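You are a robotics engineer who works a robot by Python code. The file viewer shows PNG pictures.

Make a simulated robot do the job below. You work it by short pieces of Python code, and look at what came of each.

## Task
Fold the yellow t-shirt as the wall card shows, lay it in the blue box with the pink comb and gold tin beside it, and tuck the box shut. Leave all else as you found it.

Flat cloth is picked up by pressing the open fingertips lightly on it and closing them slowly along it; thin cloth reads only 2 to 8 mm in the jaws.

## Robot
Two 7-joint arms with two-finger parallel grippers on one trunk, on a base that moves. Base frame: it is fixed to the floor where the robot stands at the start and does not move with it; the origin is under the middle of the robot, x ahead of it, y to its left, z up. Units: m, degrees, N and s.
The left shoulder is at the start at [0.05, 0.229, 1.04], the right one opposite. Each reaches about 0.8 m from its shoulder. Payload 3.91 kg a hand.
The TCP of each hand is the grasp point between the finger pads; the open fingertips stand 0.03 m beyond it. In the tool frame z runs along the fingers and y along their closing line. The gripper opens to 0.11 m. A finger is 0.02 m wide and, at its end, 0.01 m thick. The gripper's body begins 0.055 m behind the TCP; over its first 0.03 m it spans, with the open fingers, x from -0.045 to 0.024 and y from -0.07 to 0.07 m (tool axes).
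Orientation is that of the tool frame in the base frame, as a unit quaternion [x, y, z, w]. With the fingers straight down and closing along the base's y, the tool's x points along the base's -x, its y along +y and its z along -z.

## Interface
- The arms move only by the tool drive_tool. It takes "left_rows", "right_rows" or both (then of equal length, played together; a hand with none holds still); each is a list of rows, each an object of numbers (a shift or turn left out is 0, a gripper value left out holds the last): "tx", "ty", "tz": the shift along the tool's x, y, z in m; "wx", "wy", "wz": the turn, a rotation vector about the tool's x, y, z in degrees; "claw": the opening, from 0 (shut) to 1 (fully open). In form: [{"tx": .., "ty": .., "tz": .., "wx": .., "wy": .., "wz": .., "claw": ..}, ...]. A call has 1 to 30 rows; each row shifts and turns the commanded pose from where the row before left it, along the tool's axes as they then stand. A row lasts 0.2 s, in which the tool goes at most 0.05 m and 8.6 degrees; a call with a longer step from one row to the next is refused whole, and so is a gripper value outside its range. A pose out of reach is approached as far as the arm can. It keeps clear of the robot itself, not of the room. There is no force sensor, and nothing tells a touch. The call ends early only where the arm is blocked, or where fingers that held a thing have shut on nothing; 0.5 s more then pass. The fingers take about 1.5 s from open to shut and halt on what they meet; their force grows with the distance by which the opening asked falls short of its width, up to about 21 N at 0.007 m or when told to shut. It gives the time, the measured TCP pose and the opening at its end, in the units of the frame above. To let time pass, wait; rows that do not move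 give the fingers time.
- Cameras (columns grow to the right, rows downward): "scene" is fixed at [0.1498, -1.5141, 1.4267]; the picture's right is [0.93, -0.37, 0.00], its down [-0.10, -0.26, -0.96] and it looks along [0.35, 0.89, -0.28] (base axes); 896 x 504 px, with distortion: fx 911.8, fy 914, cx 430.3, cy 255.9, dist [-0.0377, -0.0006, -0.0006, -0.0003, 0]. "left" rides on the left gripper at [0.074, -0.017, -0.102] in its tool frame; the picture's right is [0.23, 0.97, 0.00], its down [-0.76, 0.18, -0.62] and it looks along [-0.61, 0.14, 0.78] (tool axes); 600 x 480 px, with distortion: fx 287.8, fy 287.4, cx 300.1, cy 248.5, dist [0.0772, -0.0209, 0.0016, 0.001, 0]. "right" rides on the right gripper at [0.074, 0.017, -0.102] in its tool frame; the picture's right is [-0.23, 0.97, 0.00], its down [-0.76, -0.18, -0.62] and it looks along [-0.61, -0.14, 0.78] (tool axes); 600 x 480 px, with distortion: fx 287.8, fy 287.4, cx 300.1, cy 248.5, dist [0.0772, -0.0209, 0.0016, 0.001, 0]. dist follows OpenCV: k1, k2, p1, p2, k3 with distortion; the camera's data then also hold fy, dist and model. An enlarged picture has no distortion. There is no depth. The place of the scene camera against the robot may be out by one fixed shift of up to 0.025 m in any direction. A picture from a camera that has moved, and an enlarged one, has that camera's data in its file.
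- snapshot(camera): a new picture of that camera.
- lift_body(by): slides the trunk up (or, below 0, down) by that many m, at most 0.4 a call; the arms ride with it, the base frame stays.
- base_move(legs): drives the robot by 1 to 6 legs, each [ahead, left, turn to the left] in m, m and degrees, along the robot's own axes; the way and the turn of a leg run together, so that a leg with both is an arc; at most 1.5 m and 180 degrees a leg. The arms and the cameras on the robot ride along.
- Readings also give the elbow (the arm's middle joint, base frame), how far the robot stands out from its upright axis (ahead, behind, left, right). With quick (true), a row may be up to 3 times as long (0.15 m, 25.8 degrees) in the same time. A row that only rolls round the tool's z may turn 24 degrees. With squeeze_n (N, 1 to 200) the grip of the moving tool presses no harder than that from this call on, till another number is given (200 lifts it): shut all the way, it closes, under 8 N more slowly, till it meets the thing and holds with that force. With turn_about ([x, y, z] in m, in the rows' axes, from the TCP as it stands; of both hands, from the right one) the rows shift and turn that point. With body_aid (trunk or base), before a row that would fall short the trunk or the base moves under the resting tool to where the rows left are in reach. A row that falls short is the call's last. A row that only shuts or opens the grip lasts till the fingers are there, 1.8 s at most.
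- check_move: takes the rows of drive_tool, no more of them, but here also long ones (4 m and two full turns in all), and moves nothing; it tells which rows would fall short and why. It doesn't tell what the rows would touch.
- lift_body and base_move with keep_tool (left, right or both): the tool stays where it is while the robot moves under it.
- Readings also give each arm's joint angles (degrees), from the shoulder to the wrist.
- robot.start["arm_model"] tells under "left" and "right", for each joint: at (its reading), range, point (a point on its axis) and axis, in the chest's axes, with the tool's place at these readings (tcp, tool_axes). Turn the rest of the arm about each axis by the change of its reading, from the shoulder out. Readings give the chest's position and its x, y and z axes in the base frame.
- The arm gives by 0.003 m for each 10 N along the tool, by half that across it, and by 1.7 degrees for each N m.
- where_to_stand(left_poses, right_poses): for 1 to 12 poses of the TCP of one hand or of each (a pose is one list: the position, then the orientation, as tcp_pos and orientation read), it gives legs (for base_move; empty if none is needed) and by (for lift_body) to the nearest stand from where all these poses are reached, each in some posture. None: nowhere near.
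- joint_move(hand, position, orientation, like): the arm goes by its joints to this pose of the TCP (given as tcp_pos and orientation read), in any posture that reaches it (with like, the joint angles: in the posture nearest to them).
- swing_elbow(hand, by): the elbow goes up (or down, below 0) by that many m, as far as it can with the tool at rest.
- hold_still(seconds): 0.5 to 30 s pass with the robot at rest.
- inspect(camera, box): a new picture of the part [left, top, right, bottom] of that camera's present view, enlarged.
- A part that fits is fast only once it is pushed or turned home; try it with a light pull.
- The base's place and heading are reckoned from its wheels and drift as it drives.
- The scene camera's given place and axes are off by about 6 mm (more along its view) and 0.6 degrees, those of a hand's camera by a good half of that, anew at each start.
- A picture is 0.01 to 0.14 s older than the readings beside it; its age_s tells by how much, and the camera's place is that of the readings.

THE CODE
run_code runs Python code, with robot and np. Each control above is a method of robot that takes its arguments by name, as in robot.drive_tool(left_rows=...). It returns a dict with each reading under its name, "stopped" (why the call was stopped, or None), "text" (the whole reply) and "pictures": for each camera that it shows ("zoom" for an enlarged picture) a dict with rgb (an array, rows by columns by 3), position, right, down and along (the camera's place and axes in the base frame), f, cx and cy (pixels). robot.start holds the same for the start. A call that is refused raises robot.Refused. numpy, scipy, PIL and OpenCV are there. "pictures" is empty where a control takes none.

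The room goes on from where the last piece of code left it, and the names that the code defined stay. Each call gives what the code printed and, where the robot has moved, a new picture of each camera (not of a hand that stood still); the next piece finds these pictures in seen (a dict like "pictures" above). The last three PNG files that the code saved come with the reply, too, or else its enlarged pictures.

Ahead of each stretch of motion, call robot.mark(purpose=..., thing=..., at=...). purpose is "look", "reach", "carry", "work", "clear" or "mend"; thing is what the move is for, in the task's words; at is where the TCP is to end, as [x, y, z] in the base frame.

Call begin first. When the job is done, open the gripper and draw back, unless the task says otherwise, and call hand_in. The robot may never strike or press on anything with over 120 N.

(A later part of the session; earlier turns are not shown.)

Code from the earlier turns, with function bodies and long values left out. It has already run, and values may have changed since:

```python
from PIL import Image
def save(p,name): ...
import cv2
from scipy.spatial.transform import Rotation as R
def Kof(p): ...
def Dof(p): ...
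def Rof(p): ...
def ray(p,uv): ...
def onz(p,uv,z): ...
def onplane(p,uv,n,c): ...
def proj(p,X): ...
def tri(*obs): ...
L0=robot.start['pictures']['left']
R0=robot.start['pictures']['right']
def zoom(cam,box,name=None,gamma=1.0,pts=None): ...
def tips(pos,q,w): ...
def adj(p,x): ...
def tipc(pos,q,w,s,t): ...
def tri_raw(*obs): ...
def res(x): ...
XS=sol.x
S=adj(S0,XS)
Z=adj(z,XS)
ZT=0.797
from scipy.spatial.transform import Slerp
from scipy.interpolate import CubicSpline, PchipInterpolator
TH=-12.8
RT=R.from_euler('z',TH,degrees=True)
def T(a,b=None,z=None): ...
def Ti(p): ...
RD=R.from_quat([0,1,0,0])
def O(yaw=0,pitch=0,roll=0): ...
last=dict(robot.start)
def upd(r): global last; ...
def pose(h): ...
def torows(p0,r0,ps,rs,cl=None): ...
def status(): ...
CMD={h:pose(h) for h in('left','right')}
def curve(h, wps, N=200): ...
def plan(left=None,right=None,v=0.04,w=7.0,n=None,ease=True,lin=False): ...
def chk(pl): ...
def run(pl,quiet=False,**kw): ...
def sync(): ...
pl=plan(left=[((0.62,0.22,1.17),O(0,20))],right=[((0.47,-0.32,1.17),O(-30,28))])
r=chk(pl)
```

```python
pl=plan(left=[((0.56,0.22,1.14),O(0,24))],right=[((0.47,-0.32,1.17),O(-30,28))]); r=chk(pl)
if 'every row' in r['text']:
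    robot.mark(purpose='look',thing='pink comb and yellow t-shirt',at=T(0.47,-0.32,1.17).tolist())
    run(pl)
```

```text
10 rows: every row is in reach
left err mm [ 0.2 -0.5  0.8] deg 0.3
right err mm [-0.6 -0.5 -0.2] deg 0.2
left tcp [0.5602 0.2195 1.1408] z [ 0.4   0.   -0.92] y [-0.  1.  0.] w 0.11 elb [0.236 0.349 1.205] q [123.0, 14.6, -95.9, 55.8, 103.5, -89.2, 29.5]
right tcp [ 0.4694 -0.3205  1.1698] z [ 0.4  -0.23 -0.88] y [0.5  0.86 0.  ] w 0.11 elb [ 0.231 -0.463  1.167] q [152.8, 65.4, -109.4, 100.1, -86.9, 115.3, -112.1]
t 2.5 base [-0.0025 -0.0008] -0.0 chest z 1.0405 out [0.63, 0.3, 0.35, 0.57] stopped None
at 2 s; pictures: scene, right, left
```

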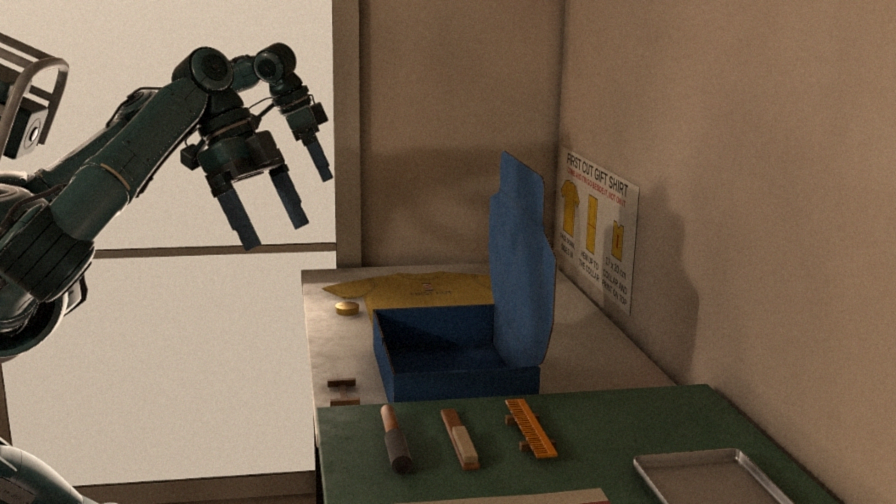

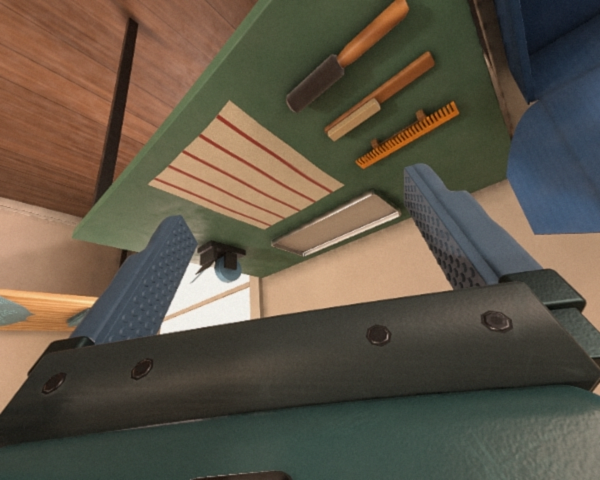

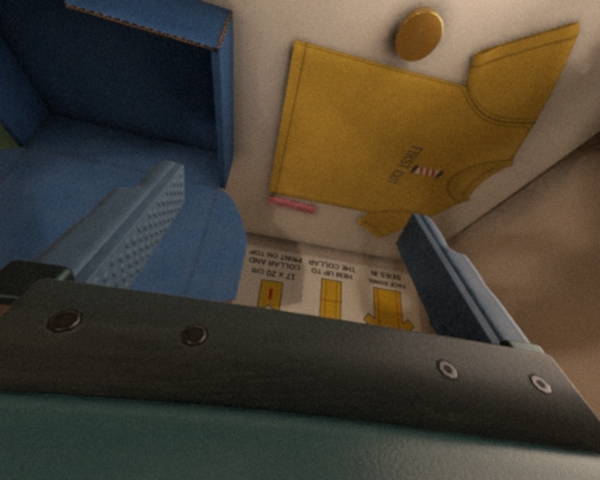

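```python
L1=seen['left'];R1=seen['right'];S1=seen['scene']
zc=zoom('left',[245,165,345,245],'a.png',0.7)
zk=zoom('left',[230,230,430,340],None,0.7); Image.fromarray(zk['rgb'][::-1,::-1]).resize((1200,960),Image.LANCZOS).save('b.png')
def ortho(p,name=None,A=(0.5,1.16),B=(-0.22,0.70),z=None,s=1500,gamma=.7,grid=True):
    z=ZT if z is None else z
    a=np.arange(A[1],A[0],-1/s); b=np.arange(B[1],B[0],-1/s); bb,aa=np.meshgrid(b,a)
    X=RT.apply(np.c_[aa.ravel(),bb.ravel(),np.full(aa.size,z)])
    Xc=(X-np.array(p['position']))@Rof(p); x=Xc[:,0]/Xc[:,2];y=Xc[:,1]/Xc[:,2]; r2=x*x+y*y; k=Dof(p); f=1+k[0]*r2+k[1]*r2**2
    xd=x*f+2*k[2]*x*y+k[3]*(r2+2*x*x); yd=y*f+k[2]*(r2+2*y*y)+2*k[3]*x*y
    K=Kof(p);u=K[0,0]*xd+K[0,2];v=K[1,1]*yd+K[1,2]; bad=(Xc[:,2]<.02)|(r2>2.6); u[bad]=-9
    im=cv2.remap(np.asarray(p['rgb']),u.reshape(aa.shape).astype('f4'),v.reshape(aa.shape).astype('f4'),cv2.INTER_CUBIC)
    im=(255*(im/255.)**gamma).astype(np.uint8); raw=im.copy()
    if grid:
        ov=im.copy()
        for t in np.arange(np.ceil(A[0]/.05)*.05,A[1],.05):
            j=int(round((A[1]-t)*s)); cv2.line(ov,(0,j),(im.shape[1],j),(0,255,255),1); cv2.putText(im,'%.2f'%t,(2,j-2),0,.45,(255,255,255),1); cv2.putText(ov,'%.2f'%t,(2,j-2),0,.45,(255,255,255),1)
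        for t in np.arange(np.ceil(B[0]/.05)*.05,B[1],.05):
            j=int(round((B[1]-t)*s)); cv2.line(ov,(j,0),(j,im.shape[0]),(0,255,255),1); cv2.putText(im,'%.2f'%t,(j+2,12),0,.45,(255,255,255),1);cv2.putText(ov,'%.2f'%t,(j+2,12),0,.45,(255,255,255),1)
        im=cv2.addWeighted(im,.7,ov,.3,0)
    if name: Image.fromarray(im).save(name)
    return im
ortho(L1,'c.png');
print('tin',Ti(tri((S,(346.5,305)),(L1,(421,35)))[0]),tri((S,(346.5,305)),(L1,(421,35)))[1])
for uv0,uv1 in (((266,235),(296,41)),((214,208),(233,11)),((197,243.5),(217,48))): X,e=tri((L0,uv0),(L1,uv1)); print(Ti(X),e)
for uv0,uv1 in (((89,227),(579,23)),((190,268),(472,56)),((522,220),(428,172)),((400,161),(511,162)),((578,155),(466,201))): X,e=tri((Z,uv0),(L1,uv1)); print(Ti(X),e)
```

```text
tin [0.6128 0.3419 0.814 ] [0.0003, 0.0003]
[0.657  0.2025 0.8101] [0.0007, 0.0007]
[0.6486 0.125  0.8065] [0.0011, 0.0011]
[0.6439 0.1245 0.8894] [0.001, 0.001]
[0.5699 0.5039 0.7989] [0.0005, 0.0005]
[0.6207 0.4168 0.8032] [0.0027, 0.0027]
[0.8093 0.4845 0.8004] [0.0033, 0.0033]
[0.7546 0.6    0.7998] [0.0008, 0.0008]
[0.8615 0.6023 0.8002] [0.0033, 0.0033]
at 2 s; pictures: a.png, b.png, c.png
```

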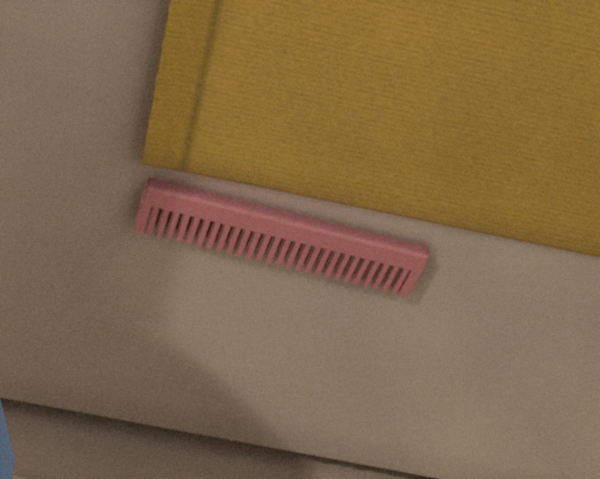

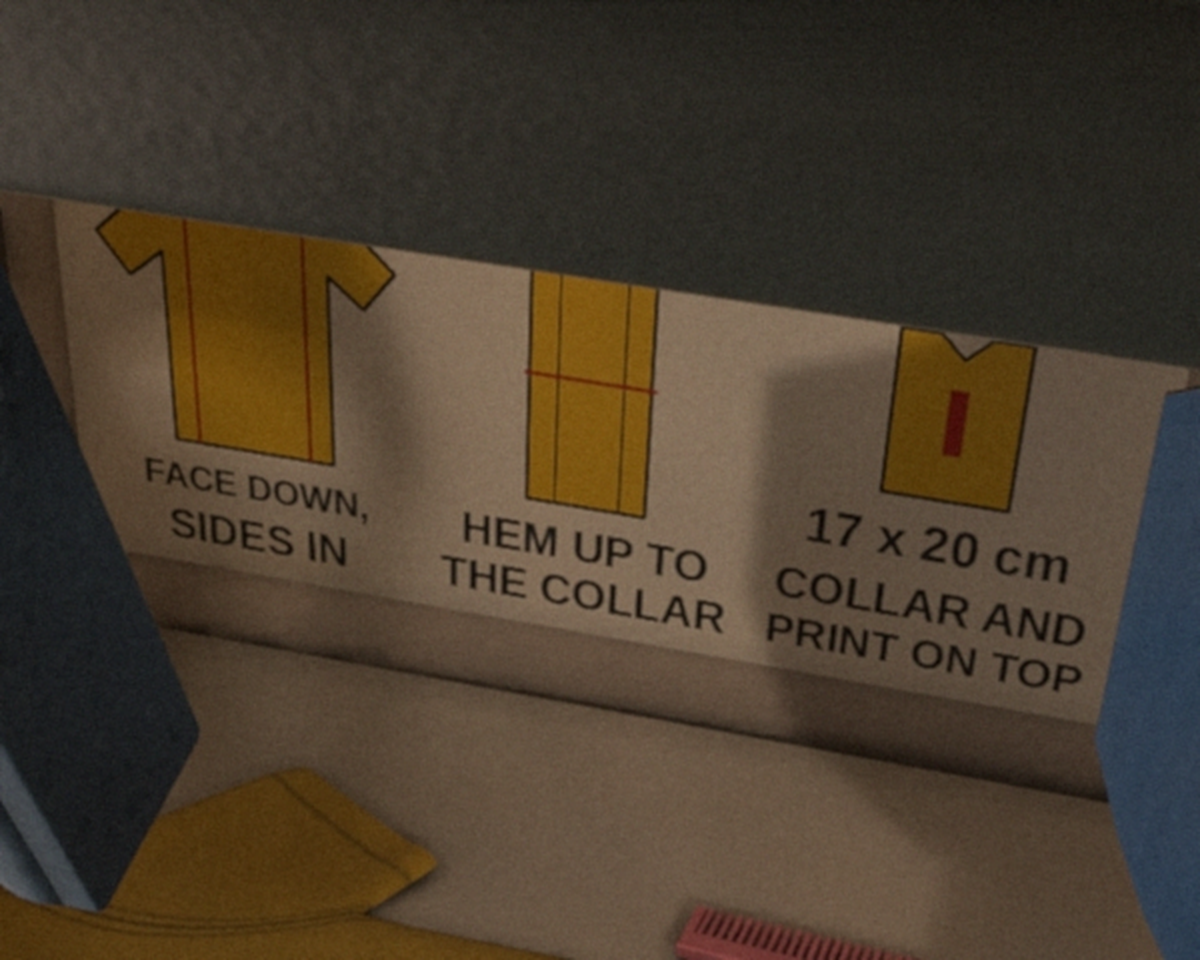

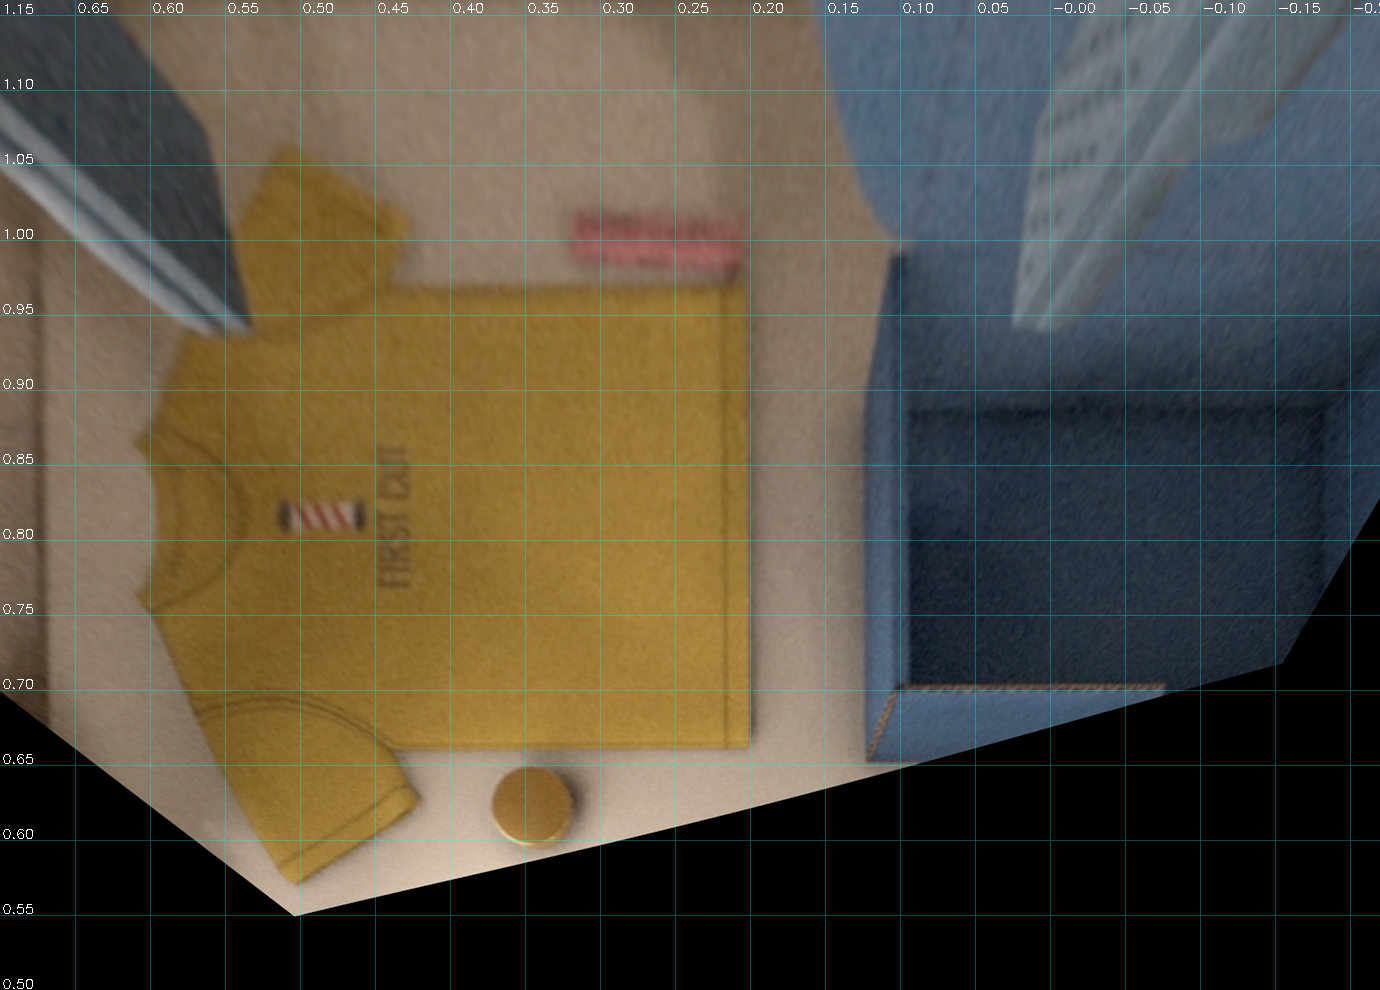

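```python
z=zoom('scene',[0,250,200,504],'a.png',0.5)
for uv in ((70,495),(40,462),(10,447),(88,300),(78,240),(68,70),(100,500)):
    print(uv,[onplane(S,uv,[0,1,0],y).round(3) for y in(-.15,0)])
zb=zoom('scene',[440,140,620,400],'b.png',0.5)
zoom('right',[440,0,600,260],'c.png',0.6);
```

```text
(70, 495) [array([ 0.114, -0.15 ,  0.684]), array([0.109, 0.   , 0.601])]
(40, 462) [array([ 0.077, -0.15 ,  0.748]), array([0.068, 0.   , 0.673])]
(10, 447) [array([ 0.039, -0.15 ,  0.781]), array([ 0.026, -0.   ,  0.709])]
(88, 300) [array([ 0.171, -0.15 ,  0.997]), array([0.172, 0.   , 0.949])]
(78, 240) [array([ 0.165, -0.15 ,  1.089]), array([0.166, 0.   , 1.051])]
(68, 70) [array([ 0.175, -0.15 ,  1.331]), array([0.177, 0.   , 1.319])]
(100, 500) [array([ 0.157, -0.15 ,  0.666]), array([0.157, 0.   , 0.581])]
at 2 s; pictures: a.png, b.png, c.png
```

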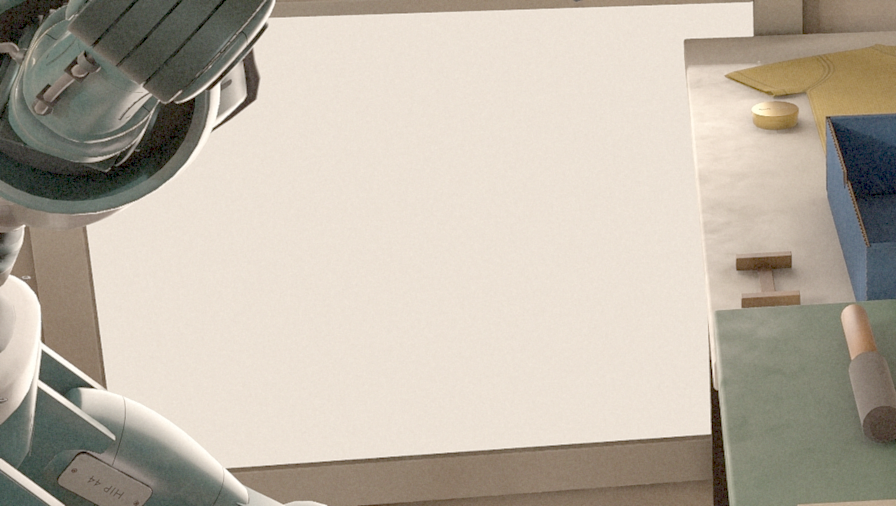

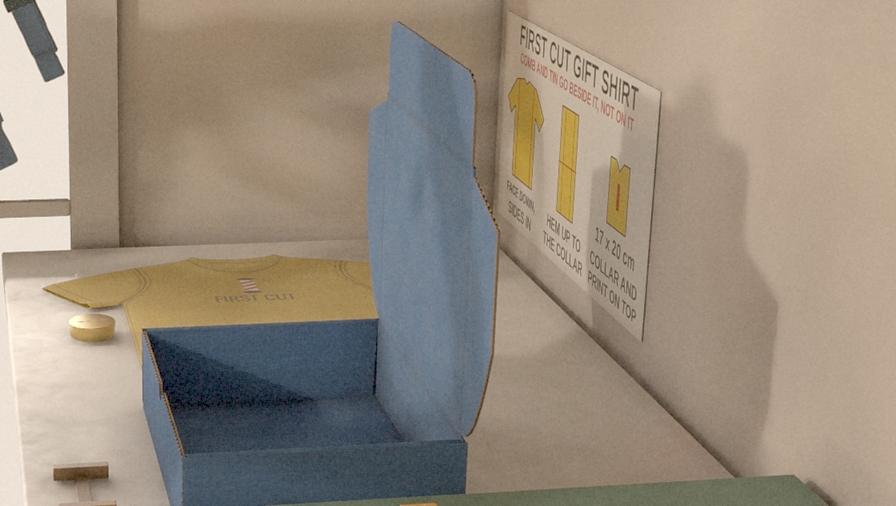

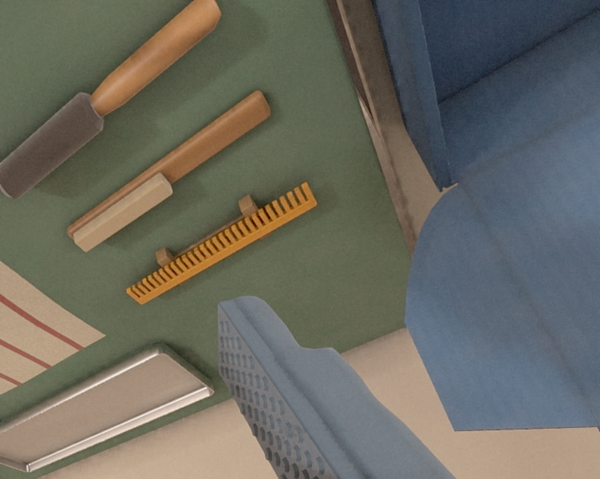

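```python
AM=robot.start['arm_model']
def rod(a,t):
    K=np.array([[0,-a[2],a[1]],[a[2],0,-a[0]],[-a[1],a[0],0]]); return np.eye(3)+np.sin(t)*K+(1-np.cos(t))*K@K
MD={}
for h in('left','right'):
    m=AM[h]; ax=np.array(m['axis']); ax/=np.linalg.norm(ax,axis=1)[:,None]; u,s_,vt=np.linalg.svd(np.array(m['tool_axes']).T)
    MD[h]=dict(q0=np.radians(m['at']),rng=np.radians(m['range']),P=np.array(m['point']),ax=ax,tcp=np.array(m['tcp']),Rt=u@vt)
def fk(h,q):
    m=MD[h]; Rm=np.eye(3); t=np.zeros(3); P=[];A=[]
    for i in range(7):
        P.append(Rm@m['P'][i]+t); A.append(Rm@m['ax'][i]); Ri=rod(m['ax'][i],q[i]-m['q0'][i])
        t=t+Rm@(m['P'][i]-Ri@m['P'][i]); Rm=Rm@Ri
    return Rm@m['tcp']+t,Rm@m['Rt'],np.array(P),np.array(A)
def ikstep(h,q,p,Rm,it=30,post=None,gain=0):
    q=q.copy(); m=MD[h]
    for k in range(it):
        pc,Rc,P,A=fk(h,q); e=np.r_[p-pc,R.from_matrix(Rm@Rc.T).as_rotvec()*.2]
        J=np.vstack([np.cross(A,pc-P).T,A.T*.2]); free=np.ones(7,bool)
        for _ in range(3):
            Jf=J*free; Ji=Jf.T@np.linalg.inv(Jf@Jf.T+1e-4*np.eye(6)); dq=Ji@e
            if post is not None and k<3: dq+=gain*free*((np.eye(7)-Ji@Jf)@(post-q))
            hit=((q+dq>m['rng'][:,1])|(q+dq<m['rng'][:,0]))&free
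            if not hit.any(): break
            q=np.where(hit,np.clip(q+dq,m['rng'][:,0],m['rng'][:,1]),q); free&=~hit
        dq=dq*min(1,.2/max(1e-9,abs(dq).max())); q=np.clip(q+dq,m['rng'][:,0],m['rng'][:,1])
        if np.linalg.norm(e)<2e-4 and k>=3: break
    return q,np.linalg.norm(e)
for h in('left','right'):
    q=MD[h]['q0'].copy(); c=np.array([-.0,0,1.04])
    for p,r in zip(pl[h][1],pl[h][2]): q,e=ikstep(h,q,p-c,r.as_matrix())
    print(h,np.degrees(q).round(1),e,last[h+'_joint angles'])
    pc,Rc,P,A=fk(h,np.radians(last[h+'_joint angles'])); print(pc+c,last[h+'_tcp_pos'],np.linalg.norm(P[3]-P[1]),np.linalg.norm(P[5]-P[3]))
    pc,Rc,P,A=fk(h,np.zeros(7)); print('zero',pc,Rc.round(2),P.round(3),A.round(2),sep='\n')
ZB=adj(zb,XS)
zl1=zoom('left',[0,0,300,320],'a.png',0.55)
zr1=zoom('right',[470,0,600,250],'b.png',0.55)
zs1=zoom('scene',[470,145,570,265],'c.png',0.55)
```

```text
left [123.5  14.9 -96.8  56.3 104.2 -88.5  29.3] 1.1303403089490228e-08 [123.0, 14.6, -95.9, 55.8, 103.5, -89.2, 29.5]
[0.595 0.09  1.14 ] [0.5949, 0.0899, 1.1408] 0.3106373287166062 0.30066290634389886
zero
[ 0.0499  0.2291 -0.8   ]
[[-1. -0.  0.]
 [-0.  1.  0.]
 [-0.  0. -1.]]
[[ 0.05   0.165  0.   ]
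 [ 0.05   0.229  0.   ]
 [ 0.05   0.229 -0.093]
 [ 0.07   0.229 -0.31 ]
 [ 0.05   0.229 -0.406]
 [ 0.05   0.229 -0.61 ]
 [ 0.05   0.229 -0.665]]
[[ 0. -1.  0.]
 [ 1.  0.  0.]
 [ 0. -0.  1.]
 [-0. -1. -0.]
 [-0. -0.  1.]
 [ 0. -1. -0.]
 [-0. -0.  1.]]
right [ 154.9   65.  -112.1  100.   -86.2  114.3 -112.2] 2.9947165778552342e-09 [152.8, 65.4, -109.4, 100.1, -86.9, 115.3, -112.1]
[ 0.387  -0.4161  1.1694] [0.3867, -0.4165, 1.1698] 0.31059593769873833 0.30071358456405484
zero
[ 0.0499 -0.229  -0.8   ]
[[-1.  0.  0.]
 [ 0.  1. -0.]
 [-0. -0. -1.]]
[[ 0.05  -0.165  0.   ]
 [ 0.05  -0.229  0.   ]
 [ 0.05  -0.229 -0.093]
 [ 0.07  -0.229 -0.31 ]
 [ 0.05  -0.229 -0.406]
 [ 0.05  -0.229 -0.61 ]
 [ 0.05  -0.229 -0.665]]
[[ 0. -1.  0.]
 [-1.  0. -0.]
 [ 0. -0. -1.]
 [ 0. -1.  0.]
 [ 0. -0. -1.]
 [-0. -1.  0.]
 [ 0. -0. -1.]]
at 2 s; pictures: a.png, b.png, c.png
```

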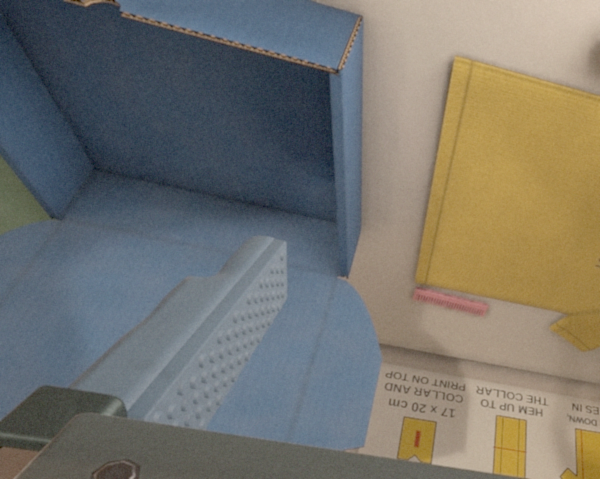

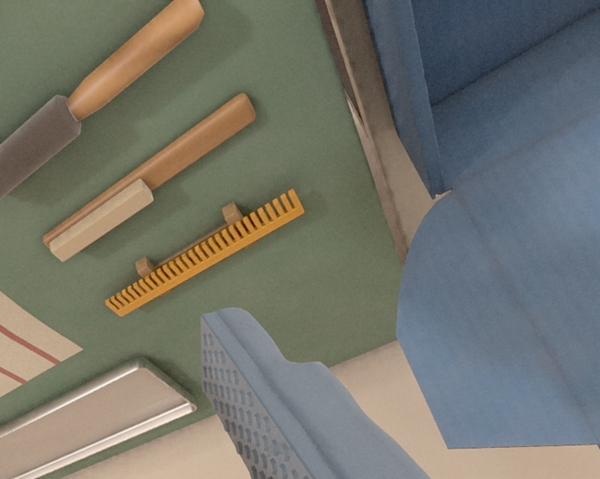

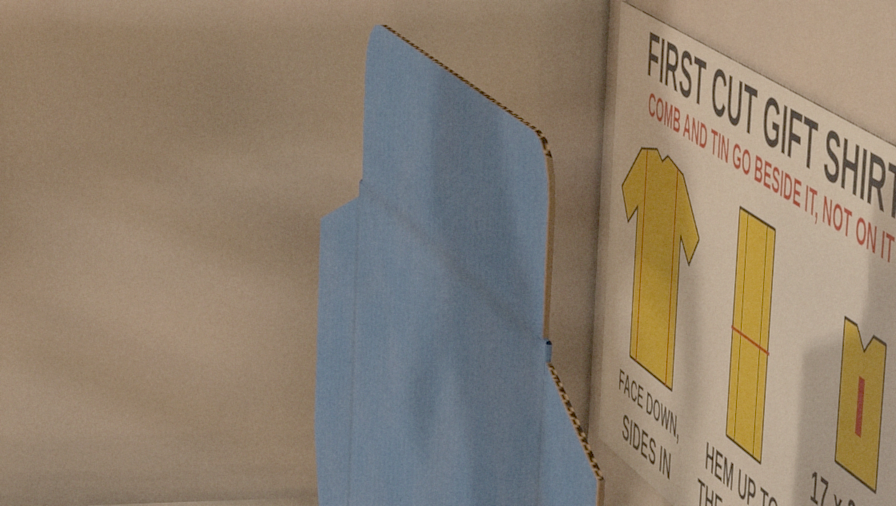

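```python
Zs1=adj(zs1,XS)
def pt(n,*o): X,e=tri(*o); print(n,Ti(X),e); return Ti(X)
pt('Lwing top outer',(zl1,(364,447)),(Zs1,(321,218)))
pt('Rwing top outer',(zr1,(449,448)),(Zs1,(603,480)))
pt('Rwing top inner',(zr1,(597,445)),(Zs1,(551,365)))
pt('BL',(zl1,(343,277)),(ZB,(378,320)))
pt('BR',(zr1,(436,196)),(ZB,(466,437)),(zl1,(52,219)))
pt('FL',(zl1,(340,71)),(ZB,(143,330)))
pt('BL floor',(zl1,(334,221)),(ZB,(375,393)))
for n,uv,B in (('flapTL',(380,25),0.11),('flapTR',(548,135),-0.155),('creaseL',(360,180),0.115),('creaseR',(549,341),-0.16)):
    print(n,Ti(onplane(Zs1,uv,T(0,1,0),B)))
for uv in ((376,315),(381,345),(377,375),(360,288)): print('wing edge',Ti(onplane(zl1,uv,T(1,0,0),0.895)))
for uv in ((398,330),(405,260),(420,222)): print('Rwing edge',Ti(onplane(zr1,uv,T(1,0,0),0.895)))
```

```text
Lwing top outer [0.8747 0.1829 1.0741] [0.0051, 0.0051]
Rwing top outer [ 0.8745 -0.2398  1.0729] [0.0024, 0.0024]
Rwing top inner [ 0.8749 -0.1727  1.0975] [0.004, 0.004]
BL [0.875  0.1212 0.8812] [0.0048, 0.0048]
BR [ 0.8747 -0.1785  0.8835] [0.0031, 0.0021, 0.0051]
FL [0.6483 0.1238 0.8789] [0.0021, 0.0021]
BL floor [0.8661 0.0961 0.8136] [0.0014, 0.0014]
flapTL [0.8794 0.11   1.1672]
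flapTR [ 0.8749 -0.155   1.1725]
creaseL [0.874  0.115  1.1003]
creaseR [ 0.877  -0.16    1.0989]
wing edge [0.895  0.1661 0.916 ]
wing edge [0.895  0.1787 0.9543]
wing edge [0.895  0.1811 0.9921]
wing edge [0.895  0.141  0.8828]
Rwing edge [ 0.895  -0.2355  0.9639]
Rwing edge [ 0.895  -0.2112  0.9075]
Rwing edge [ 0.895  -0.1915  0.881 ]
at 2 s; pictures: none, as the robot has not moved
```

```python
import warnings; warnings.filterwarnings('ignore')
ZT=0.800
def aik(h,p,Rm,n=72):
    # all postures (chest frame) for a pose
    sg=1 if h=='left' else -1; Sh=np.array([.05,sg*.229,0]); W=p-.19*Rm[:,2]; v=W-Sh; d=np.linalg.norm(v)
    a=np.hypot(.31,.02);b=np.hypot(.30,.02); c=(d*d-a*a-b*b)/(2*a*b)
    if abs(c)>1: return None
    q4=np.arccos(c)+np.arctan2(.02,.31)+np.arctan2(.02,.30)
    R4=R.from_rotvec([0,-q4,0]); E0=np.array([.02,0,-.31]); W0=E0+R4.apply([-.02,0,-.30])
    R0_=R.align_vectors([v],[W0])[0]; Rs=R.from_rotvec(np.outer(np.linspace(-np.pi,np.pi,n,endpoint=False),v/d))*R0_
    e=Rs.as_euler('YXZ'); sol=[]
    Rw=(Rs*R4).inv()*R.from_matrix(Rm)*RD.inv(); w=Rw.as_euler('ZYZ'); E=Sh+Rs.apply(E0)
    wr=lambda x:(x+np.pi)%(2*np.pi)-np.pi
    for ee in(e,np.c_[e[:,0]+np.pi,np.pi-e[:,1],e[:,2]+np.pi]):
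        for ww in(w,np.c_[w[:,0]+np.pi,-w[:,1],w[:,2]+np.pi]):
            q=wr(np.c_[-ee[:,0],sg*ee[:,1],sg*ee[:,2],np.full(n,q4),sg*ww[:,0],-ww[:,1],sg*ww[:,2]])
            sol.append(np.c_[q,E])
    sol=np.vstack(sol); rg=MD[h]['rng']; ok=((sol[:,:7]>=rg[:,0])&(sol[:,:7]<=rg[:,1])).all(1)
    return sol[ok] if ok.any() else None
def chestT(b): # b=(A,B,heading rel table,z) -> rotation,origin in table frame
    return R.from_euler('z',b[2],degrees=True).as_matrix(),np.array([b[0],b[1],b[3]])
def tochest(b,p,r):
    M,o=chestT(b); return M.T@(np.array(p)-o),M.T@(RT.inv()*r).as_matrix()
def tip(p,r): return np.array(p,float)-.03*(RT.inv()*r).apply([0,0,1])
def OT(yaw=0,pitch=0,roll=0):
    # yaw first, then lean: pitch>0 fingers point to +A, roll>0 fingers point to +B
    return RT*R.from_euler('y',-pitch,degrees=True)*R.from_euler('x',roll,degrees=True)*R.from_euler('z',yaw,degrees=True)*RD
def spheres(h,q,b,w=.03):
    pc,Rc,P,A=fk(h,q); M,o=chestT(b); out=[]
    for t in np.linspace(0,1,7): out.append(np.r_[P[1]+(P[3]-P[1])*t,.055])
    for t in np.linspace(.12,1,8): out.append(np.r_[P[3]+(P[5]-P[3])*t,.048-.010*t])
    sg=-1 if h=='left' else 1
    hp=[(0,0,-.15,.035),(0,0,-.12,.035),(.078,sg*.017,-.108,.028),(.05,sg*.01,-.125,.015)]
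    for x in(-.03,.009):
        for y in(-.055,-.02,.02,.055):
            for z in(-.07,-.10): hp.append((x,y,z,.018))
    for s in(-1,1):
        for z in(-.04,-.02,0,.02): hp.append((0,s*(w/2+.006),z,.01))
    for x in hp: out.append(np.r_[pc+Rc@np.array(x[:3]),x[3]])
    out=np.array(out); out[:,:3]=out[:,:3]@M.T+o; return out
def boxd(s,lo,hi): return (np.linalg.norm(np.maximum(np.maximum(np.array(lo)-s[:,:3],s[:,:3]-np.array(hi)),0),axis=1)-s[:,3]).min()
def clear(s):
    return dict(wall=min((.675-s[:,1]-s[:,3]).min(),(1.14-s[:,0]-s[:,3]).min()),
      lid=min(boxd(s,(.872,-.242,.93),(.88,.187,1.085)),boxd(s,(.872,-.175,.88),(.88,.125,1.175)),boxd(s,(.872,-.22,.90),(.88,.165,.93))),
      box=min(boxd(s,(.645,.112,.8),(.877,.126,.882)),boxd(s,(.645,-.18,.8),(.877,-.166,.882)),boxd(s,(.645,-.18,.8),(.65,.126,.887))),
      table=min(boxd(s[:-8],(.528,-.2,.7),(1.14,.67,.8)),boxd(s,(.525,-1.1,.7),(1.14,-.21,.865))))
def pair(a,b): return (np.linalg.norm(a[:,None,:3]-b[None,:,:3],axis=2)-a[:,None,3]-b[None,:,3]).min()
def best(h,b,p,r,branch=None):
    s=aik(h,*tochest(b,p,r))
    if s is None: return None
    br=branch if branch is not None else(-1 if h=='left' else 1)
    if br: s=s[s[:,5]*br>0]
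    sg=1 if h=='left' else -1
    s=s[(sg*s[:,8]>.2)|(s[:,7]>.25)]
    if len(s)==0: return None
    M,o=chestT(b); E=s[:,7:]@M.T+o; rg=MD[h]['rng']
    mg=np.degrees(np.minimum(s[:,:7]-rg[:,0],rg[:,1]-s[:,:7]).min(1)); sc=np.minimum(mg/200,.675-.055-E[:,1]); i=sc.argmax()
    return sc[i],np.degrees(s[i,:7]).round(),E[i].round(2)
for h in('left','right'):
    p,r=pose(h); s=aik(h,*tochest((0,0,12.8,1.04),Ti(p),r),n=360); i=np.abs(np.degrees(s[:,:7])-last[h+'_joint angles']).sum(1).argmin(); print(np.degrees(s[i,:7]).round(1))
res_=[]
for A_ in(.20,.24,.28,.32):
  for B_ in(.15,.22,.29):
    for hd in(-10,0,10,20):
      for z in(1.1,1.2,1.27):
        b=(A_,B_,hd,z); sc=[]
        for h,yw,tp in(('left',90,[((.727,.578,.8),(0,)),((.59,.578,1.125),(0,15,30,45)),((.89,.578,.805),(0,15,30))]),('right',-90,[((.675,.215,.8),(0,)),((.59,.215,1.17),(0,15,30,45)),((.87,.215,.86),(15,30))])):
            for p,pis in tp:
                v=[best(h,b,tip(p,OT(yw,pi)),OT(yw,pi),0) for pi in pis]; v=[x[0] for x in v if x]; sc.append(max(v) if v else -1)
        res_.append((min(sc),b,np.round(sc,2)))
res_.sort(key=lambda x:-x[0])
for x in res_[:14]: print(x)
```

```text
[123.   14.5 -95.7  55.7 103.3 -89.4  29.4]
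[ 154.1   65.2 -111.1  100.   -86.5  114.8 -112.1]
(np.float64(0.0826961531150126), (0.32, 0.15, 0, 1.27), array([0.09, 0.08, 0.17, 0.13, 0.13, 0.11]))
(np.float64(0.08123759323242184), (0.28, 0.15, 0, 1.27), array([0.1 , 0.08, 0.17, 0.12, 0.14, 0.09]))
(np.float64(0.07391384757158381), (0.24, 0.15, 0, 1.2), array([0.09, 0.07, 0.17, 0.12, 0.14, 0.08]))
(np.float64(0.06056830784324039), (0.32, 0.15, -10, 1.1), array([0.12, 0.08, 0.14, 0.08, 0.11, 0.06]))
(np.float64(0.05750345106088945), (0.2, 0.15, 0, 1.1), array([0.09, 0.07, 0.17, 0.12, 0.13, 0.06]))
(np.float64(0.052304297514204706), (0.32, 0.15, -10, 1.2), array([0.11, 0.08, 0.17, 0.08, 0.1 , 0.05]))
(np.float64(0.04860832171034885), (0.28, 0.15, 10, 1.27), array([0.11, 0.05, 0.15, 0.18, 0.16, 0.16]))
(np.float64(0.04840639907764697), (0.24, 0.15, 0, 1.27), array([0.12, 0.09, 0.16, 0.1 , 0.14, 0.05]))
(np.float64(0.043489684005863456), (0.32, 0.15, 0, 1.1), array([0.07, 0.04, 0.12, 0.14, 0.11, 0.13]))
(np.float64(0.04300839198471672), (0.28, 0.22, -10, 1.27), array([0.08, 0.04, 0.16, 0.12, 0.15, 0.08]))
(np.float64(0.042025176659196896), (0.32, 0.15, 10, 1.27), array([0.1 , 0.04, 0.15, 0.18, 0.14, 0.16]))
(np.float64(0.04129535287968933), (0.24, 0.15, 10, 1.1), array([0.05, 0.04, 0.15, 0.19, 0.12, 0.18]))
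(np.float64(0.04108073292438652), (0.32, 0.15, 20, 1.2), array([0.07, 0.04, 0.13, 0.18, 0.14, 0.21]))
(np.float64(0.04086446639638076), (0.32, 0.15, 10, 1.2), array([0.05, 0.04, 0.15, 0.19, 0.17, 0.18]))
at 2 s; pictures: none, as the robot has not moved
```

```python
def curb():
    b=last['robot x, y, heading']; c=Ti(last['chest position']); return (c[0],c[1],b[2]-TH,c[2])
def curq(): return {h:np.radians(last[h+'_joint angles']) for h in('left','right')}
def simseq(b,q,seq,show=True,w=.03):
    # seq: list of (name,{hand:(tcp in table frame,Rotation)}); straight pieces
    q={h:x.copy() for h,x in q.items()}; worst=9
    for name,tg in seq:
        cur={h:fk(h,q[h])[:2] for h in q}; goal={h:tochest(b,*tg[h]) for h in tg}
        n=max(2,max(int(max(np.linalg.norm(goal[h][0]-cur[h][0])/.03,R.from_matrix(goal[h][1]@cur[h][1].T).magnitude()/.12))+1 for h in tg))
        mn={};emax={h:0 for h in q}
        for u in np.arange(1,n+1)/n:
            for h in tg:
                Rm=R.from_rotvec(R.from_matrix(goal[h][1]@cur[h][1].T).as_rotvec()*u).as_matrix()@cur[h][1]
                q[h],e=ikstep(h,q[h],cur[h][0]+(goal[h][0]-cur[h][0])*u,Rm,it=12); emax[h]=max(emax[h],e)
            sp={h:spheres(h,q[h],b,w) for h in q}
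            for h in q:
                for k,v in clear(sp[h]).items(): mn[h[0]+k]=min(mn.get(h[0]+k,9),v)
            mn['arms']=min(mn.get('arms',9),pair(sp['left'],sp['right']))
        worst=min(worst,min(mn.values()),*[-e*10 if e>.002 else 9 for e in emax.values()])
        if show:
            print(name,{k:round(float(v),3) for k,v in mn.items() if v<.05},{h:round(float(e),3) for h,e in emax.items() if e>.002})
            for h in tg: print('    ',h,np.degrees(q[h]).round().astype(int),'elb',sp[h][6,:3].round(2))
    return q,worst
def G(p,yaw=0,pitch=0,roll=0): r=OT(yaw,pitch,roll); return tip(p,r),r
def flipseq(ph=25,yr=-90):
  return [('pre',dict(left=G((.727,.578,.88),90),right=G((.675,.215,.92),yr))),
     ('pinch',dict(left=G((.727,.578,.8),90),right=G((.675,.215,.8),yr))),
     ('up1',dict(left=G((.69,.578,.96),90,ph/2),right=G((.67,.215,1.01),yr,ph/2))),
     ('hang',dict(left=G((.59,.578,1.125),90,ph),right=G((.59,.215,1.18),yr,ph))),
     ('lay',dict(left=G((.89,.578,.81),90,15),right=G((.87,.215,.86),yr,20,-15))),
     ('back',dict(right=G((.835,.215,.805),yr,0,-15)))]
for b in((.28,.17,0,1.25),(.25,.17,0,1.2)):
    print(b); simseq(b,curq(),flipseq())
```

```text
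(0.28, 0.17, 0, 1.25)
pre {'lwall': -0.05} {}
     left [  93   64 -123   90   92  -60  115] elb [0.48 0.67 1.25]
     right [  97    2 -118   92  -83   62   -3] elb [ 0.64 -0.05  1.28]
pinch {'lwall': -0.046, 'rbox': 0.043} {}
     left [  82   57 -124   80   93  -49  113] elb [0.51 0.65 1.21]
     right [  82   -3 -126   79  -91   54   -5] elb [ 0.63 -0.02  1.2 ]
up1 {'lwall': -0.085} {}
     left [ 105   84 -121  114   78  -64  122] elb [0.38 0.71 1.25]
     right [ 111    3 -114  105  -88   65   10] elb [ 0.62 -0.06  1.35]
hang {'lwall': -0.09} {}
     left [123 112 -97 138  88 -93 117] elb [0.25 0.69 1.2 ]
     right [134   5 -94 119 -75  79  21] elb [ 0.56 -0.07  1.46]
lay {'lwall': -0.089, 'rlid': 0.006} {}
     left [  75   38 -116   44  107  -43   95] elb [0.58 0.58 1.18]
     right [  76  -23 -122   26  -99   68  -28] elb [0.6  0.08 1.17]
back {'lwall': 0.045, 'rlid': -0.018, 'rbox': 0.021} {'right': 0.314}
     right [  69  -23  -83   13 -153   86  -50] elb [0.59 0.08 1.15]
(0.25, 0.17, 0, 1.2)
pre {'lwall': -0.044} {}
     left [  98   62 -120   86   96  -67  112] elb [0.46 0.66 1.21]
     right [ 102    2 -115   88  -76   66  -10] elb [ 0.61 -0.05  1.26]
pinch {'lwall': -0.041, 'rbox': 0.043} {}
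     left [  88   57 -122   79   96  -57  111] elb [0.48 0.65 1.18]
     right [  89   -2 -124   78  -84   57  -11] elb [ 0.61 -0.03  1.18]
up1 {'lwall': -0.081} {}
     left [ 111   80 -118  109   85  -71  120] elb [0.37 0.7  1.22]
     right [ 116    4 -112  100  -79   68    1] elb [ 0.58 -0.06  1.33]
hang {'lwall': -0.09} {}
     left [131 101 -98 130  93 -98 120] elb [0.27 0.71 1.17]
     right [138   8 -95 110 -69  80  10] elb [ 0.51 -0.08  1.43]
lay {'lwall': -0.09, 'rlid': 0.004} {'right': 0.004}
     left [  79   35 -113   38  108  -50   91] elb [0.56 0.56 1.14]
     right [  75  -23  -93   19 -123   75  -38] elb [0.57 0.08 1.13]
back {'lwall': 0.049, 'rlid': -0.018, 'rbox': 0.001} {'right': 0.236}
     right [  76  -20  -86   13 -138   93  -47] elb [0.58 0.06 1.13]
at 2 s; pictures: none, as the robot has not moved
```

```python
def sim1(h,b,q,poses,w=.03,det=False):
    q=q.copy(); worst=9; log=[]
    for tg in poses:
        cur=fk(h,q)[:2]; goal=tochest(b,*tg); rv=R.from_matrix(goal[1]@cur[1].T).as_rotvec()
        n=max(2,int(max(np.linalg.norm(goal[0]-cur[0])/.04,np.linalg.norm(rv)/.15))+1); mn={}
        for u in np.arange(1,n+1)/n:
            q,e=ikstep(h,q,cur[0]+(goal[0]-cur[0])*u,R.from_rotvec(rv*u).as_matrix()@cur[1],it=8)
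            s=spheres(h,q,b,w); c=clear(s); c['ik']=9 if e<.002 else -e*5
            M,o=chestT(b); sc=s.copy(); sc[:,:3]=(s[:,:3]-o)@M; c['chest']=boxd(sc[4:],(-.12,-.15,-.3),(.16,.15,.35))
            rg=MD[h]['rng']; c['lim']=np.degrees(np.minimum(q-rg[:,0],rg[:,1]-q).min())/200+.02
            for k,v in c.items(): mn[k]=min(mn.get(k,9),v)
        k=min(mn,key=mn.get); worst=min(worst,mn[k]); log.append((k,round(float(mn[k]),3),np.degrees(q).round().astype(int).tolist(),s[6,:3].round(2).tolist()))
    return worst,log,q
def scan(h,b,poses,branch=None,n=36):
    s=aik(h,*tochest(b,*poses[0]),n=n); out=[]
    if s is None: return []
    br=branch if branch is not None else(-1 if h=='left' else 1)
    for x in s:
        if br and x[5]*br<0: continue
        if abs(x[1])>np.radians(120) or x[2]>np.radians(60): continue
        out.append(sim1(h,b,x[:7],poses)+(x[:7],))
    out.sort(key=lambda x:-x[0]); return out
import time;t0=time.time()
for b in((.28,.17,0,1.25),(.28,.20,0,1.25),(.32,.17,0,1.27),(.28,.2,-10,1.25)):
  for ph in(15,35):
    for h in('left','right'):
        o=scan(h,b,[x[1][h] for x in flipseq(ph) if h in x[1]])
        if o: print(b,ph,h,round(o[0][0],3),[(l[0],l[1]) for l in o[0][1]],o[0][1][0][2:])
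print(time.time()-t0)
```

```text
(0.28, 0.17, 0, 1.25) 15 left -0.005 [('chest', 0.017), ('chest', 0.014), ('chest', -0.005), ('chest', 0.004), ('chest', 0.009)] ([34, -5, 41, 90, -27, -112, 46], [0.52, 0.39, 1.0])
(0.28, 0.17, 0, 1.25) 15 right -0.556 [('chest', 0.073), ('box', 0.043), ('box', 0.058), ('lim', 0.034), ('lid', 0.007), ('ik', -0.556)] ([73, 8, -91, 92, -107, 88, -6], [0.63, -0.08, 1.16])
(0.28, 0.17, 0, 1.25) 35 left -0.013 [('lim', 0.02), ('chest', 0.031), ('chest', -0.013), ('chest', -0.005), ('chest', -0.003)] ([30, 1, 33, 90, -17, -115, 53], [0.5, 0.41, 0.99])
(0.28, 0.17, 0, 1.25) 35 right -1.358 [('chest', 0.056), ('chest', 0.042), ('lim', 0.043), ('chest', -0.014), ('lid', 0.008), ('ik', -1.358)] ([59, 6, -75, 92, -121, 101, -12], [0.6, -0.07, 1.09])
(0.28, 0.2, 0, 1.25) 15 left -0.103 [('chest', 0.0), ('chest', -0.002), ('chest', -0.022), ('ik', -0.103), ('ik', -0.058)] ([33, -9, 39, 93, -29, -112, 47], [0.51, 0.39, 1.0])
(0.28, 0.2, 0, 1.25) 15 right -0.27 [('chest', 0.086), ('box', 0.043), ('box', 0.058), ('chest', 0.045), ('lid', 0.007), ('ik', -0.27)] ([89, 11, -109, 96, -94, 71, -3], [0.64, -0.07, 1.24])
(0.28, 0.2, 0, 1.25) 35 left -0.069 [('lim', 0.021), ('wall', 0.049), ('lim', 0.03), ('ik', -0.069), ('wall', -0.066)] ([20, 23, 5, 93, 22, -115, 87], [0.45, 0.55, 0.99])
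(0.28, 0.2, 0, 1.25) 35 right -0.27 [('chest', 0.086), ('box', 0.043), ('box', 0.057), ('chest', -0.014), ('lid', 0.008), ('ik', -0.27)] ([89, 11, -109, 96, -94, 71, -3], [0.64, -0.07, 1.24])
(0.32, 0.17, 0, 1.27) 15 left -0.017 [('chest', 0.008), ('chest', 0.003), ('chest', -0.017), ('chest', -0.005), ('chest', -0.007)] ([28, -7, 42, 97, -25, -112, 43], [0.53, 0.38, 1.0])
(0.32, 0.17, 0, 1.27) 15 right -0.484 [('chest', 0.074), ('box', 0.043), ('box', 0.058), ('chest', 0.005), ('lid', 0.007), ('ik', -0.484)] ([84, 6, -108, 98, -99, 73, 5], [0.68, -0.07, 1.23])
(0.32, 0.17, 0, 1.27) 35 left -0.078 [('chest', 0.008), ('chest', 0.003), ('chest', -0.026), ('ik', -0.078), ('lim', 0.029)] ([28, -7, 42, 97, -25, -112, 43], [0.53, 0.38, 1.0])
(0.32, 0.17, 0, 1.27) 35 right -0.484 [('chest', 0.074), ('box', 0.043), ('box', 0.057), ('chest', -0.038), ('chest', -0.024), ('ik', -0.484)] ([84, 6, -108, 98, -99, 73, 5], [0.68, -0.07, 1.23])
(0.28, 0.2, -10, 1.25) 15 left -0.008 [('chest', 0.011), ('chest', 0.006), ('chest', -0.008), ('chest', 0.017), ('chest', 0.027)] ([33, -7, 53, 101, -32, -113, 39], [0.54, 0.37, 1.0])
(0.28, 0.2, -10, 1.25) 15 right -1.701 [('chest', 0.06), ('chest', 0.042), ('chest', 0.05), ('chest', 0.038), ('ik', -0.096), ('ik', -1.701)] ([84, -1, -104, 86, -95, 76, -12], [0.6, -0.07, 1.21])
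(0.28, 0.2, -10, 1.25) 35 left -0.115 [('chest', 0.011), ('chest', 0.006), ('chest', -0.013), ('ik', -0.115), ('lim', 0.03)] ([33, -7, 53, 101, -32, -113, 39], [0.54, 0.37, 1.0])
(0.28, 0.2, -10, 1.25) 35 right -1.701 [('chest', 0.059), ('chest', 0.04), ('chest', 0.049), ('chest', -0.02), ('ik', -0.096), ('ik', -1.701)] ([78, 1, -96, 86, -102, 83, -13], [0.59, -0.07, 1.18])
9.767728328704834
at 2 s; pictures: none, as the robot has not moved
```

```python
import os; print(os.cpu_count())
def fposes(h,AF,ph,rh,pe,re,yaw):
    if h=='left': return [G((.727,.578,.8),yaw),G((.68,.578,.96),yaw,ph/2,rh/2),G((AF-.305,.578,1.12),yaw,ph,rh),G((AF,.578,.81),yaw,pe,re)]
    return [G((.675,.215,.8),yaw),G((.66,.215,1.0),yaw,ph/2,rh/2),G((AF-.305,.215,1.17),yaw,ph,rh),G((AF-.02,.215,.86),yaw,pe,re),G((AF-.06,.215,.805),yaw,pe*.7,re)]
t0=time.time(); out=[]
for b in[(A_,B_,hd,z) for A_,B_,hd in((.19,.17,0),(.19,.22,0),(.23,.17,10),(.19,.12,10),(.25,.12,20),(.22,.17,20)) for z in(1.15,1.24)]:
    row=[]
    for h,yaw,opts in(('left',90,[(0,0,20,0),(20,0,20,0),(10,20,20,15),(20,20,35,15)]),('right',-90,[(0,0,30,0),(20,0,30,0),(10,20,35,0)])):
        bb=(-9,)
        for o_ in opts:
            o=scan(h,b,fposes(h,.86,*o_,yaw),n=18)
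            if o and o[0][0]>bb[0]: bb=(round(o[0][0],3),o_,[(l[0],l[1]) for l in o[0][1]],np.degrees(o[0][3]).round().tolist())
        row.append(bb)
    print(b,'\n  L',row[0],'\n  R',row[1])
print(time.time()-t0)
```

```text
2
(0.19, 0.17, 0, 1.15) 
  L (np.float64(0.023), (0, 0, 20, 0), [('chest', 0.038), ('lim', 0.026), ('lim', 0.023), ('lim', 0.027)], [56.0, -6.0, 55.0, 65.0, -46.0, -99.0, 46.0]) 
  R (np.float64(0.026), (10, 20, 35, 0), [('box', 0.043), ('box', 0.054), ('chest', 0.078), ('lid', 0.026), ('lid', 0.036)], [93.0, -4.0, -122.0, 67.0, -73.0, 62.0, -24.0])
(0.19, 0.17, 0, 1.24) 
  L (np.float64(-0.011), (10, 20, 20, 15), [('chest', 0.042), ('chest', 0.006), ('chest', -0.0), ('chest', -0.011)], [50.0, -3.0, 55.0, 53.0, -41.0, -87.0, 51.0]) 
  R (np.float64(0.026), (10, 20, 35, 0), [('box', 0.043), ('chest', 0.053), ('chest', 0.083), ('lid', 0.026), ('chest', 0.027)], [80.0, -8.0, -125.0, 55.0, -78.0, 57.0, -28.0])
(0.19, 0.22, 0, 1.15) 
  L (np.float64(-0.083), (10, 20, 20, 15), [('wall', -0.022), ('wall', -0.05), ('wall', -0.083), ('wall', -0.078)], [101.0, 41.0, -138.0, 71.0, 115.0, -56.0, 109.0]) 
  R (np.float64(0.026), (10, 20, 35, 0), [('box', 0.043), ('chest', 0.05), ('chest', 0.067), ('lid', 0.026), ('lid', 0.036)], [105.0, -5.0, -142.0, 76.0, -52.0, 47.0, -32.0])
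(0.19, 0.22, 0, 1.24) 
  L (np.float64(-0.1), (10, 20, 20, 15), [('wall', -0.002), ('wall', -0.046), ('wall', -0.1), ('wall', -0.093)], [86.0, 37.0, -133.0, 59.0, 114.0, -50.0, 105.0]) 
  R (np.float64(0.026), (10, 20, 35, 0), [('box', 0.043), ('box', 0.054), ('chest', 0.1), ('lid', 0.026), ('lid', 0.036)], [84.0, -0.0, -128.0, 65.0, -78.0, 53.0, -27.0])
(0.23, 0.17, 10, 1.15) 
  L (np.float64(-0.046), (10, 20, 20, 15), [('wall', 0.006), ('wall', -0.021), ('wall', -0.046), ('wall', -0.042)], [97.0, 35.0, -132.0, 66.0, 114.0, -59.0, 102.0]) 
  R (np.float64(0.026), (10, 20, 35, 0), [('lim', 0.034), ('lim', 0.042), ('chest', 0.039), ('lid', 0.026), ('lim', 0.032)], [110.0, -2.0, -144.0, 90.0, -57.0, 40.0, -15.0])
(0.23, 0.17, 10, 1.24) 
  L (np.float64(-0.057), (10, 20, 20, 15), [('wall', 0.028), ('wall', -0.019), ('wall', -0.057), ('wall', -0.05)], [83.0, 30.0, -129.0, 54.0, 113.0, -53.0, 98.0]) 
  R (np.float64(0.026), (10, 20, 35, 0), [('box', 0.043), ('box', 0.054), ('chest', 0.065), ('lid', 0.026), ('lid', 0.036)], [88.0, 6.0, -131.0, 80.0, -84.0, 49.0, -7.0])
(0.19, 0.12, 10, 1.15) 
  L (np.float64(-0.007), (20, 20, 35, 15), [('wall', 0.049), ('wall', 0.033), ('wall', -0.007), ('wall', -0.005)], [90.0, 28.0, -132.0, 40.0, 124.0, -65.0, 84.0]) 
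  R (np.float64(0.026), (10, 20, 35, 0), [('box', 0.043), ('box', 0.054), ('chest', 0.085), ('lid', 0.026), ('lid', 0.036)], [95.0, 1.0, -125.0, 71.0, -71.0, 59.0, -17.0])
(0.19, 0.12, 10, 1.24) 
  L (-9,) 
  R (np.float64(0.026), (10, 20, 35, 0), [('box', 0.043), ('box', 0.054), ('chest', 0.088), ('lid', 0.026), ('lid', 0.036)], [83.0, -3.0, -127.0, 59.0, -76.0, 55.0, -20.0])
(0.25, 0.12, 20, 1.15) 
  L (np.float64(0.021), (10, 20, 20, 15), [('lim', 0.026), ('lim', 0.022), ('lim', 0.021), ('lim', 0.022)], [97.0, 18.0, -146.0, 49.0, 136.0, -58.0, 84.0]) 
  R (np.float64(0.026), (10, 20, 35, 0), [('box', 0.043), ('box', 0.054), ('chest', 0.044), ('lid', 0.026), ('lid', 0.036)], [103.0, 12.0, -132.0, 96.0, -78.0, 51.0, 5.0])
(0.25, 0.12, 20, 1.24) 
  L (np.float64(-0.008), (20, 20, 35, 15), [('lim', 0.037), ('lim', 0.02), ('wall', -0.008), ('wall', -0.006)], [81.0, 13.0, -144.0, 31.0, 138.0, -56.0, 77.0]) 
  R (np.float64(0.026), (10, 20, 35, 0), [('box', 0.043), ('box', 0.054), ('chest', 0.047), ('lid', 0.026), ('lid', 0.036)], [90.0, 9.0, -133.0, 86.0, -87.0, 47.0, 6.0])
(0.22, 0.17, 20, 1.15) 
  L (np.float64(0.012), (20, 20, 35, 15), [('wall', 0.049), ('lim', 0.024), ('wall', 0.012), ('wall', 0.013)], [94.0, 12.0, -140.0, 44.0, 133.0, -61.0, 89.0]) 
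  R (np.float64(0.026), (10, 20, 35, 0), [('box', 0.043), ('box', 0.054), ('chest', 0.058), ('lid', 0.026), ('lid', 0.036)], [94.0, 27.0, -119.0, 98.0, -90.0, 62.0, -0.0])
(0.22, 0.17, 20, 1.24) 
  L (np.float64(-0.037), (20, 20, 35, 15), [('wall', 0.049), ('lim', 0.022), ('wall', -0.016), ('ik', -0.037)], [76.0, 5.0, -139.0, 20.0, 135.0, -61.0, 80.0]) 
  R (np.float64(0.026), (10, 20, 35, 0), [('box', 0.043), ('box', 0.054), ('chest', 0.058), ('lid', 0.026), ('lid', 0.036)], [81.0, 24.0, -120.0, 88.0, -99.0, 57.0, -1.0])
27.26189374923706
at 2 s; pictures: none, as the robot has not moved
```

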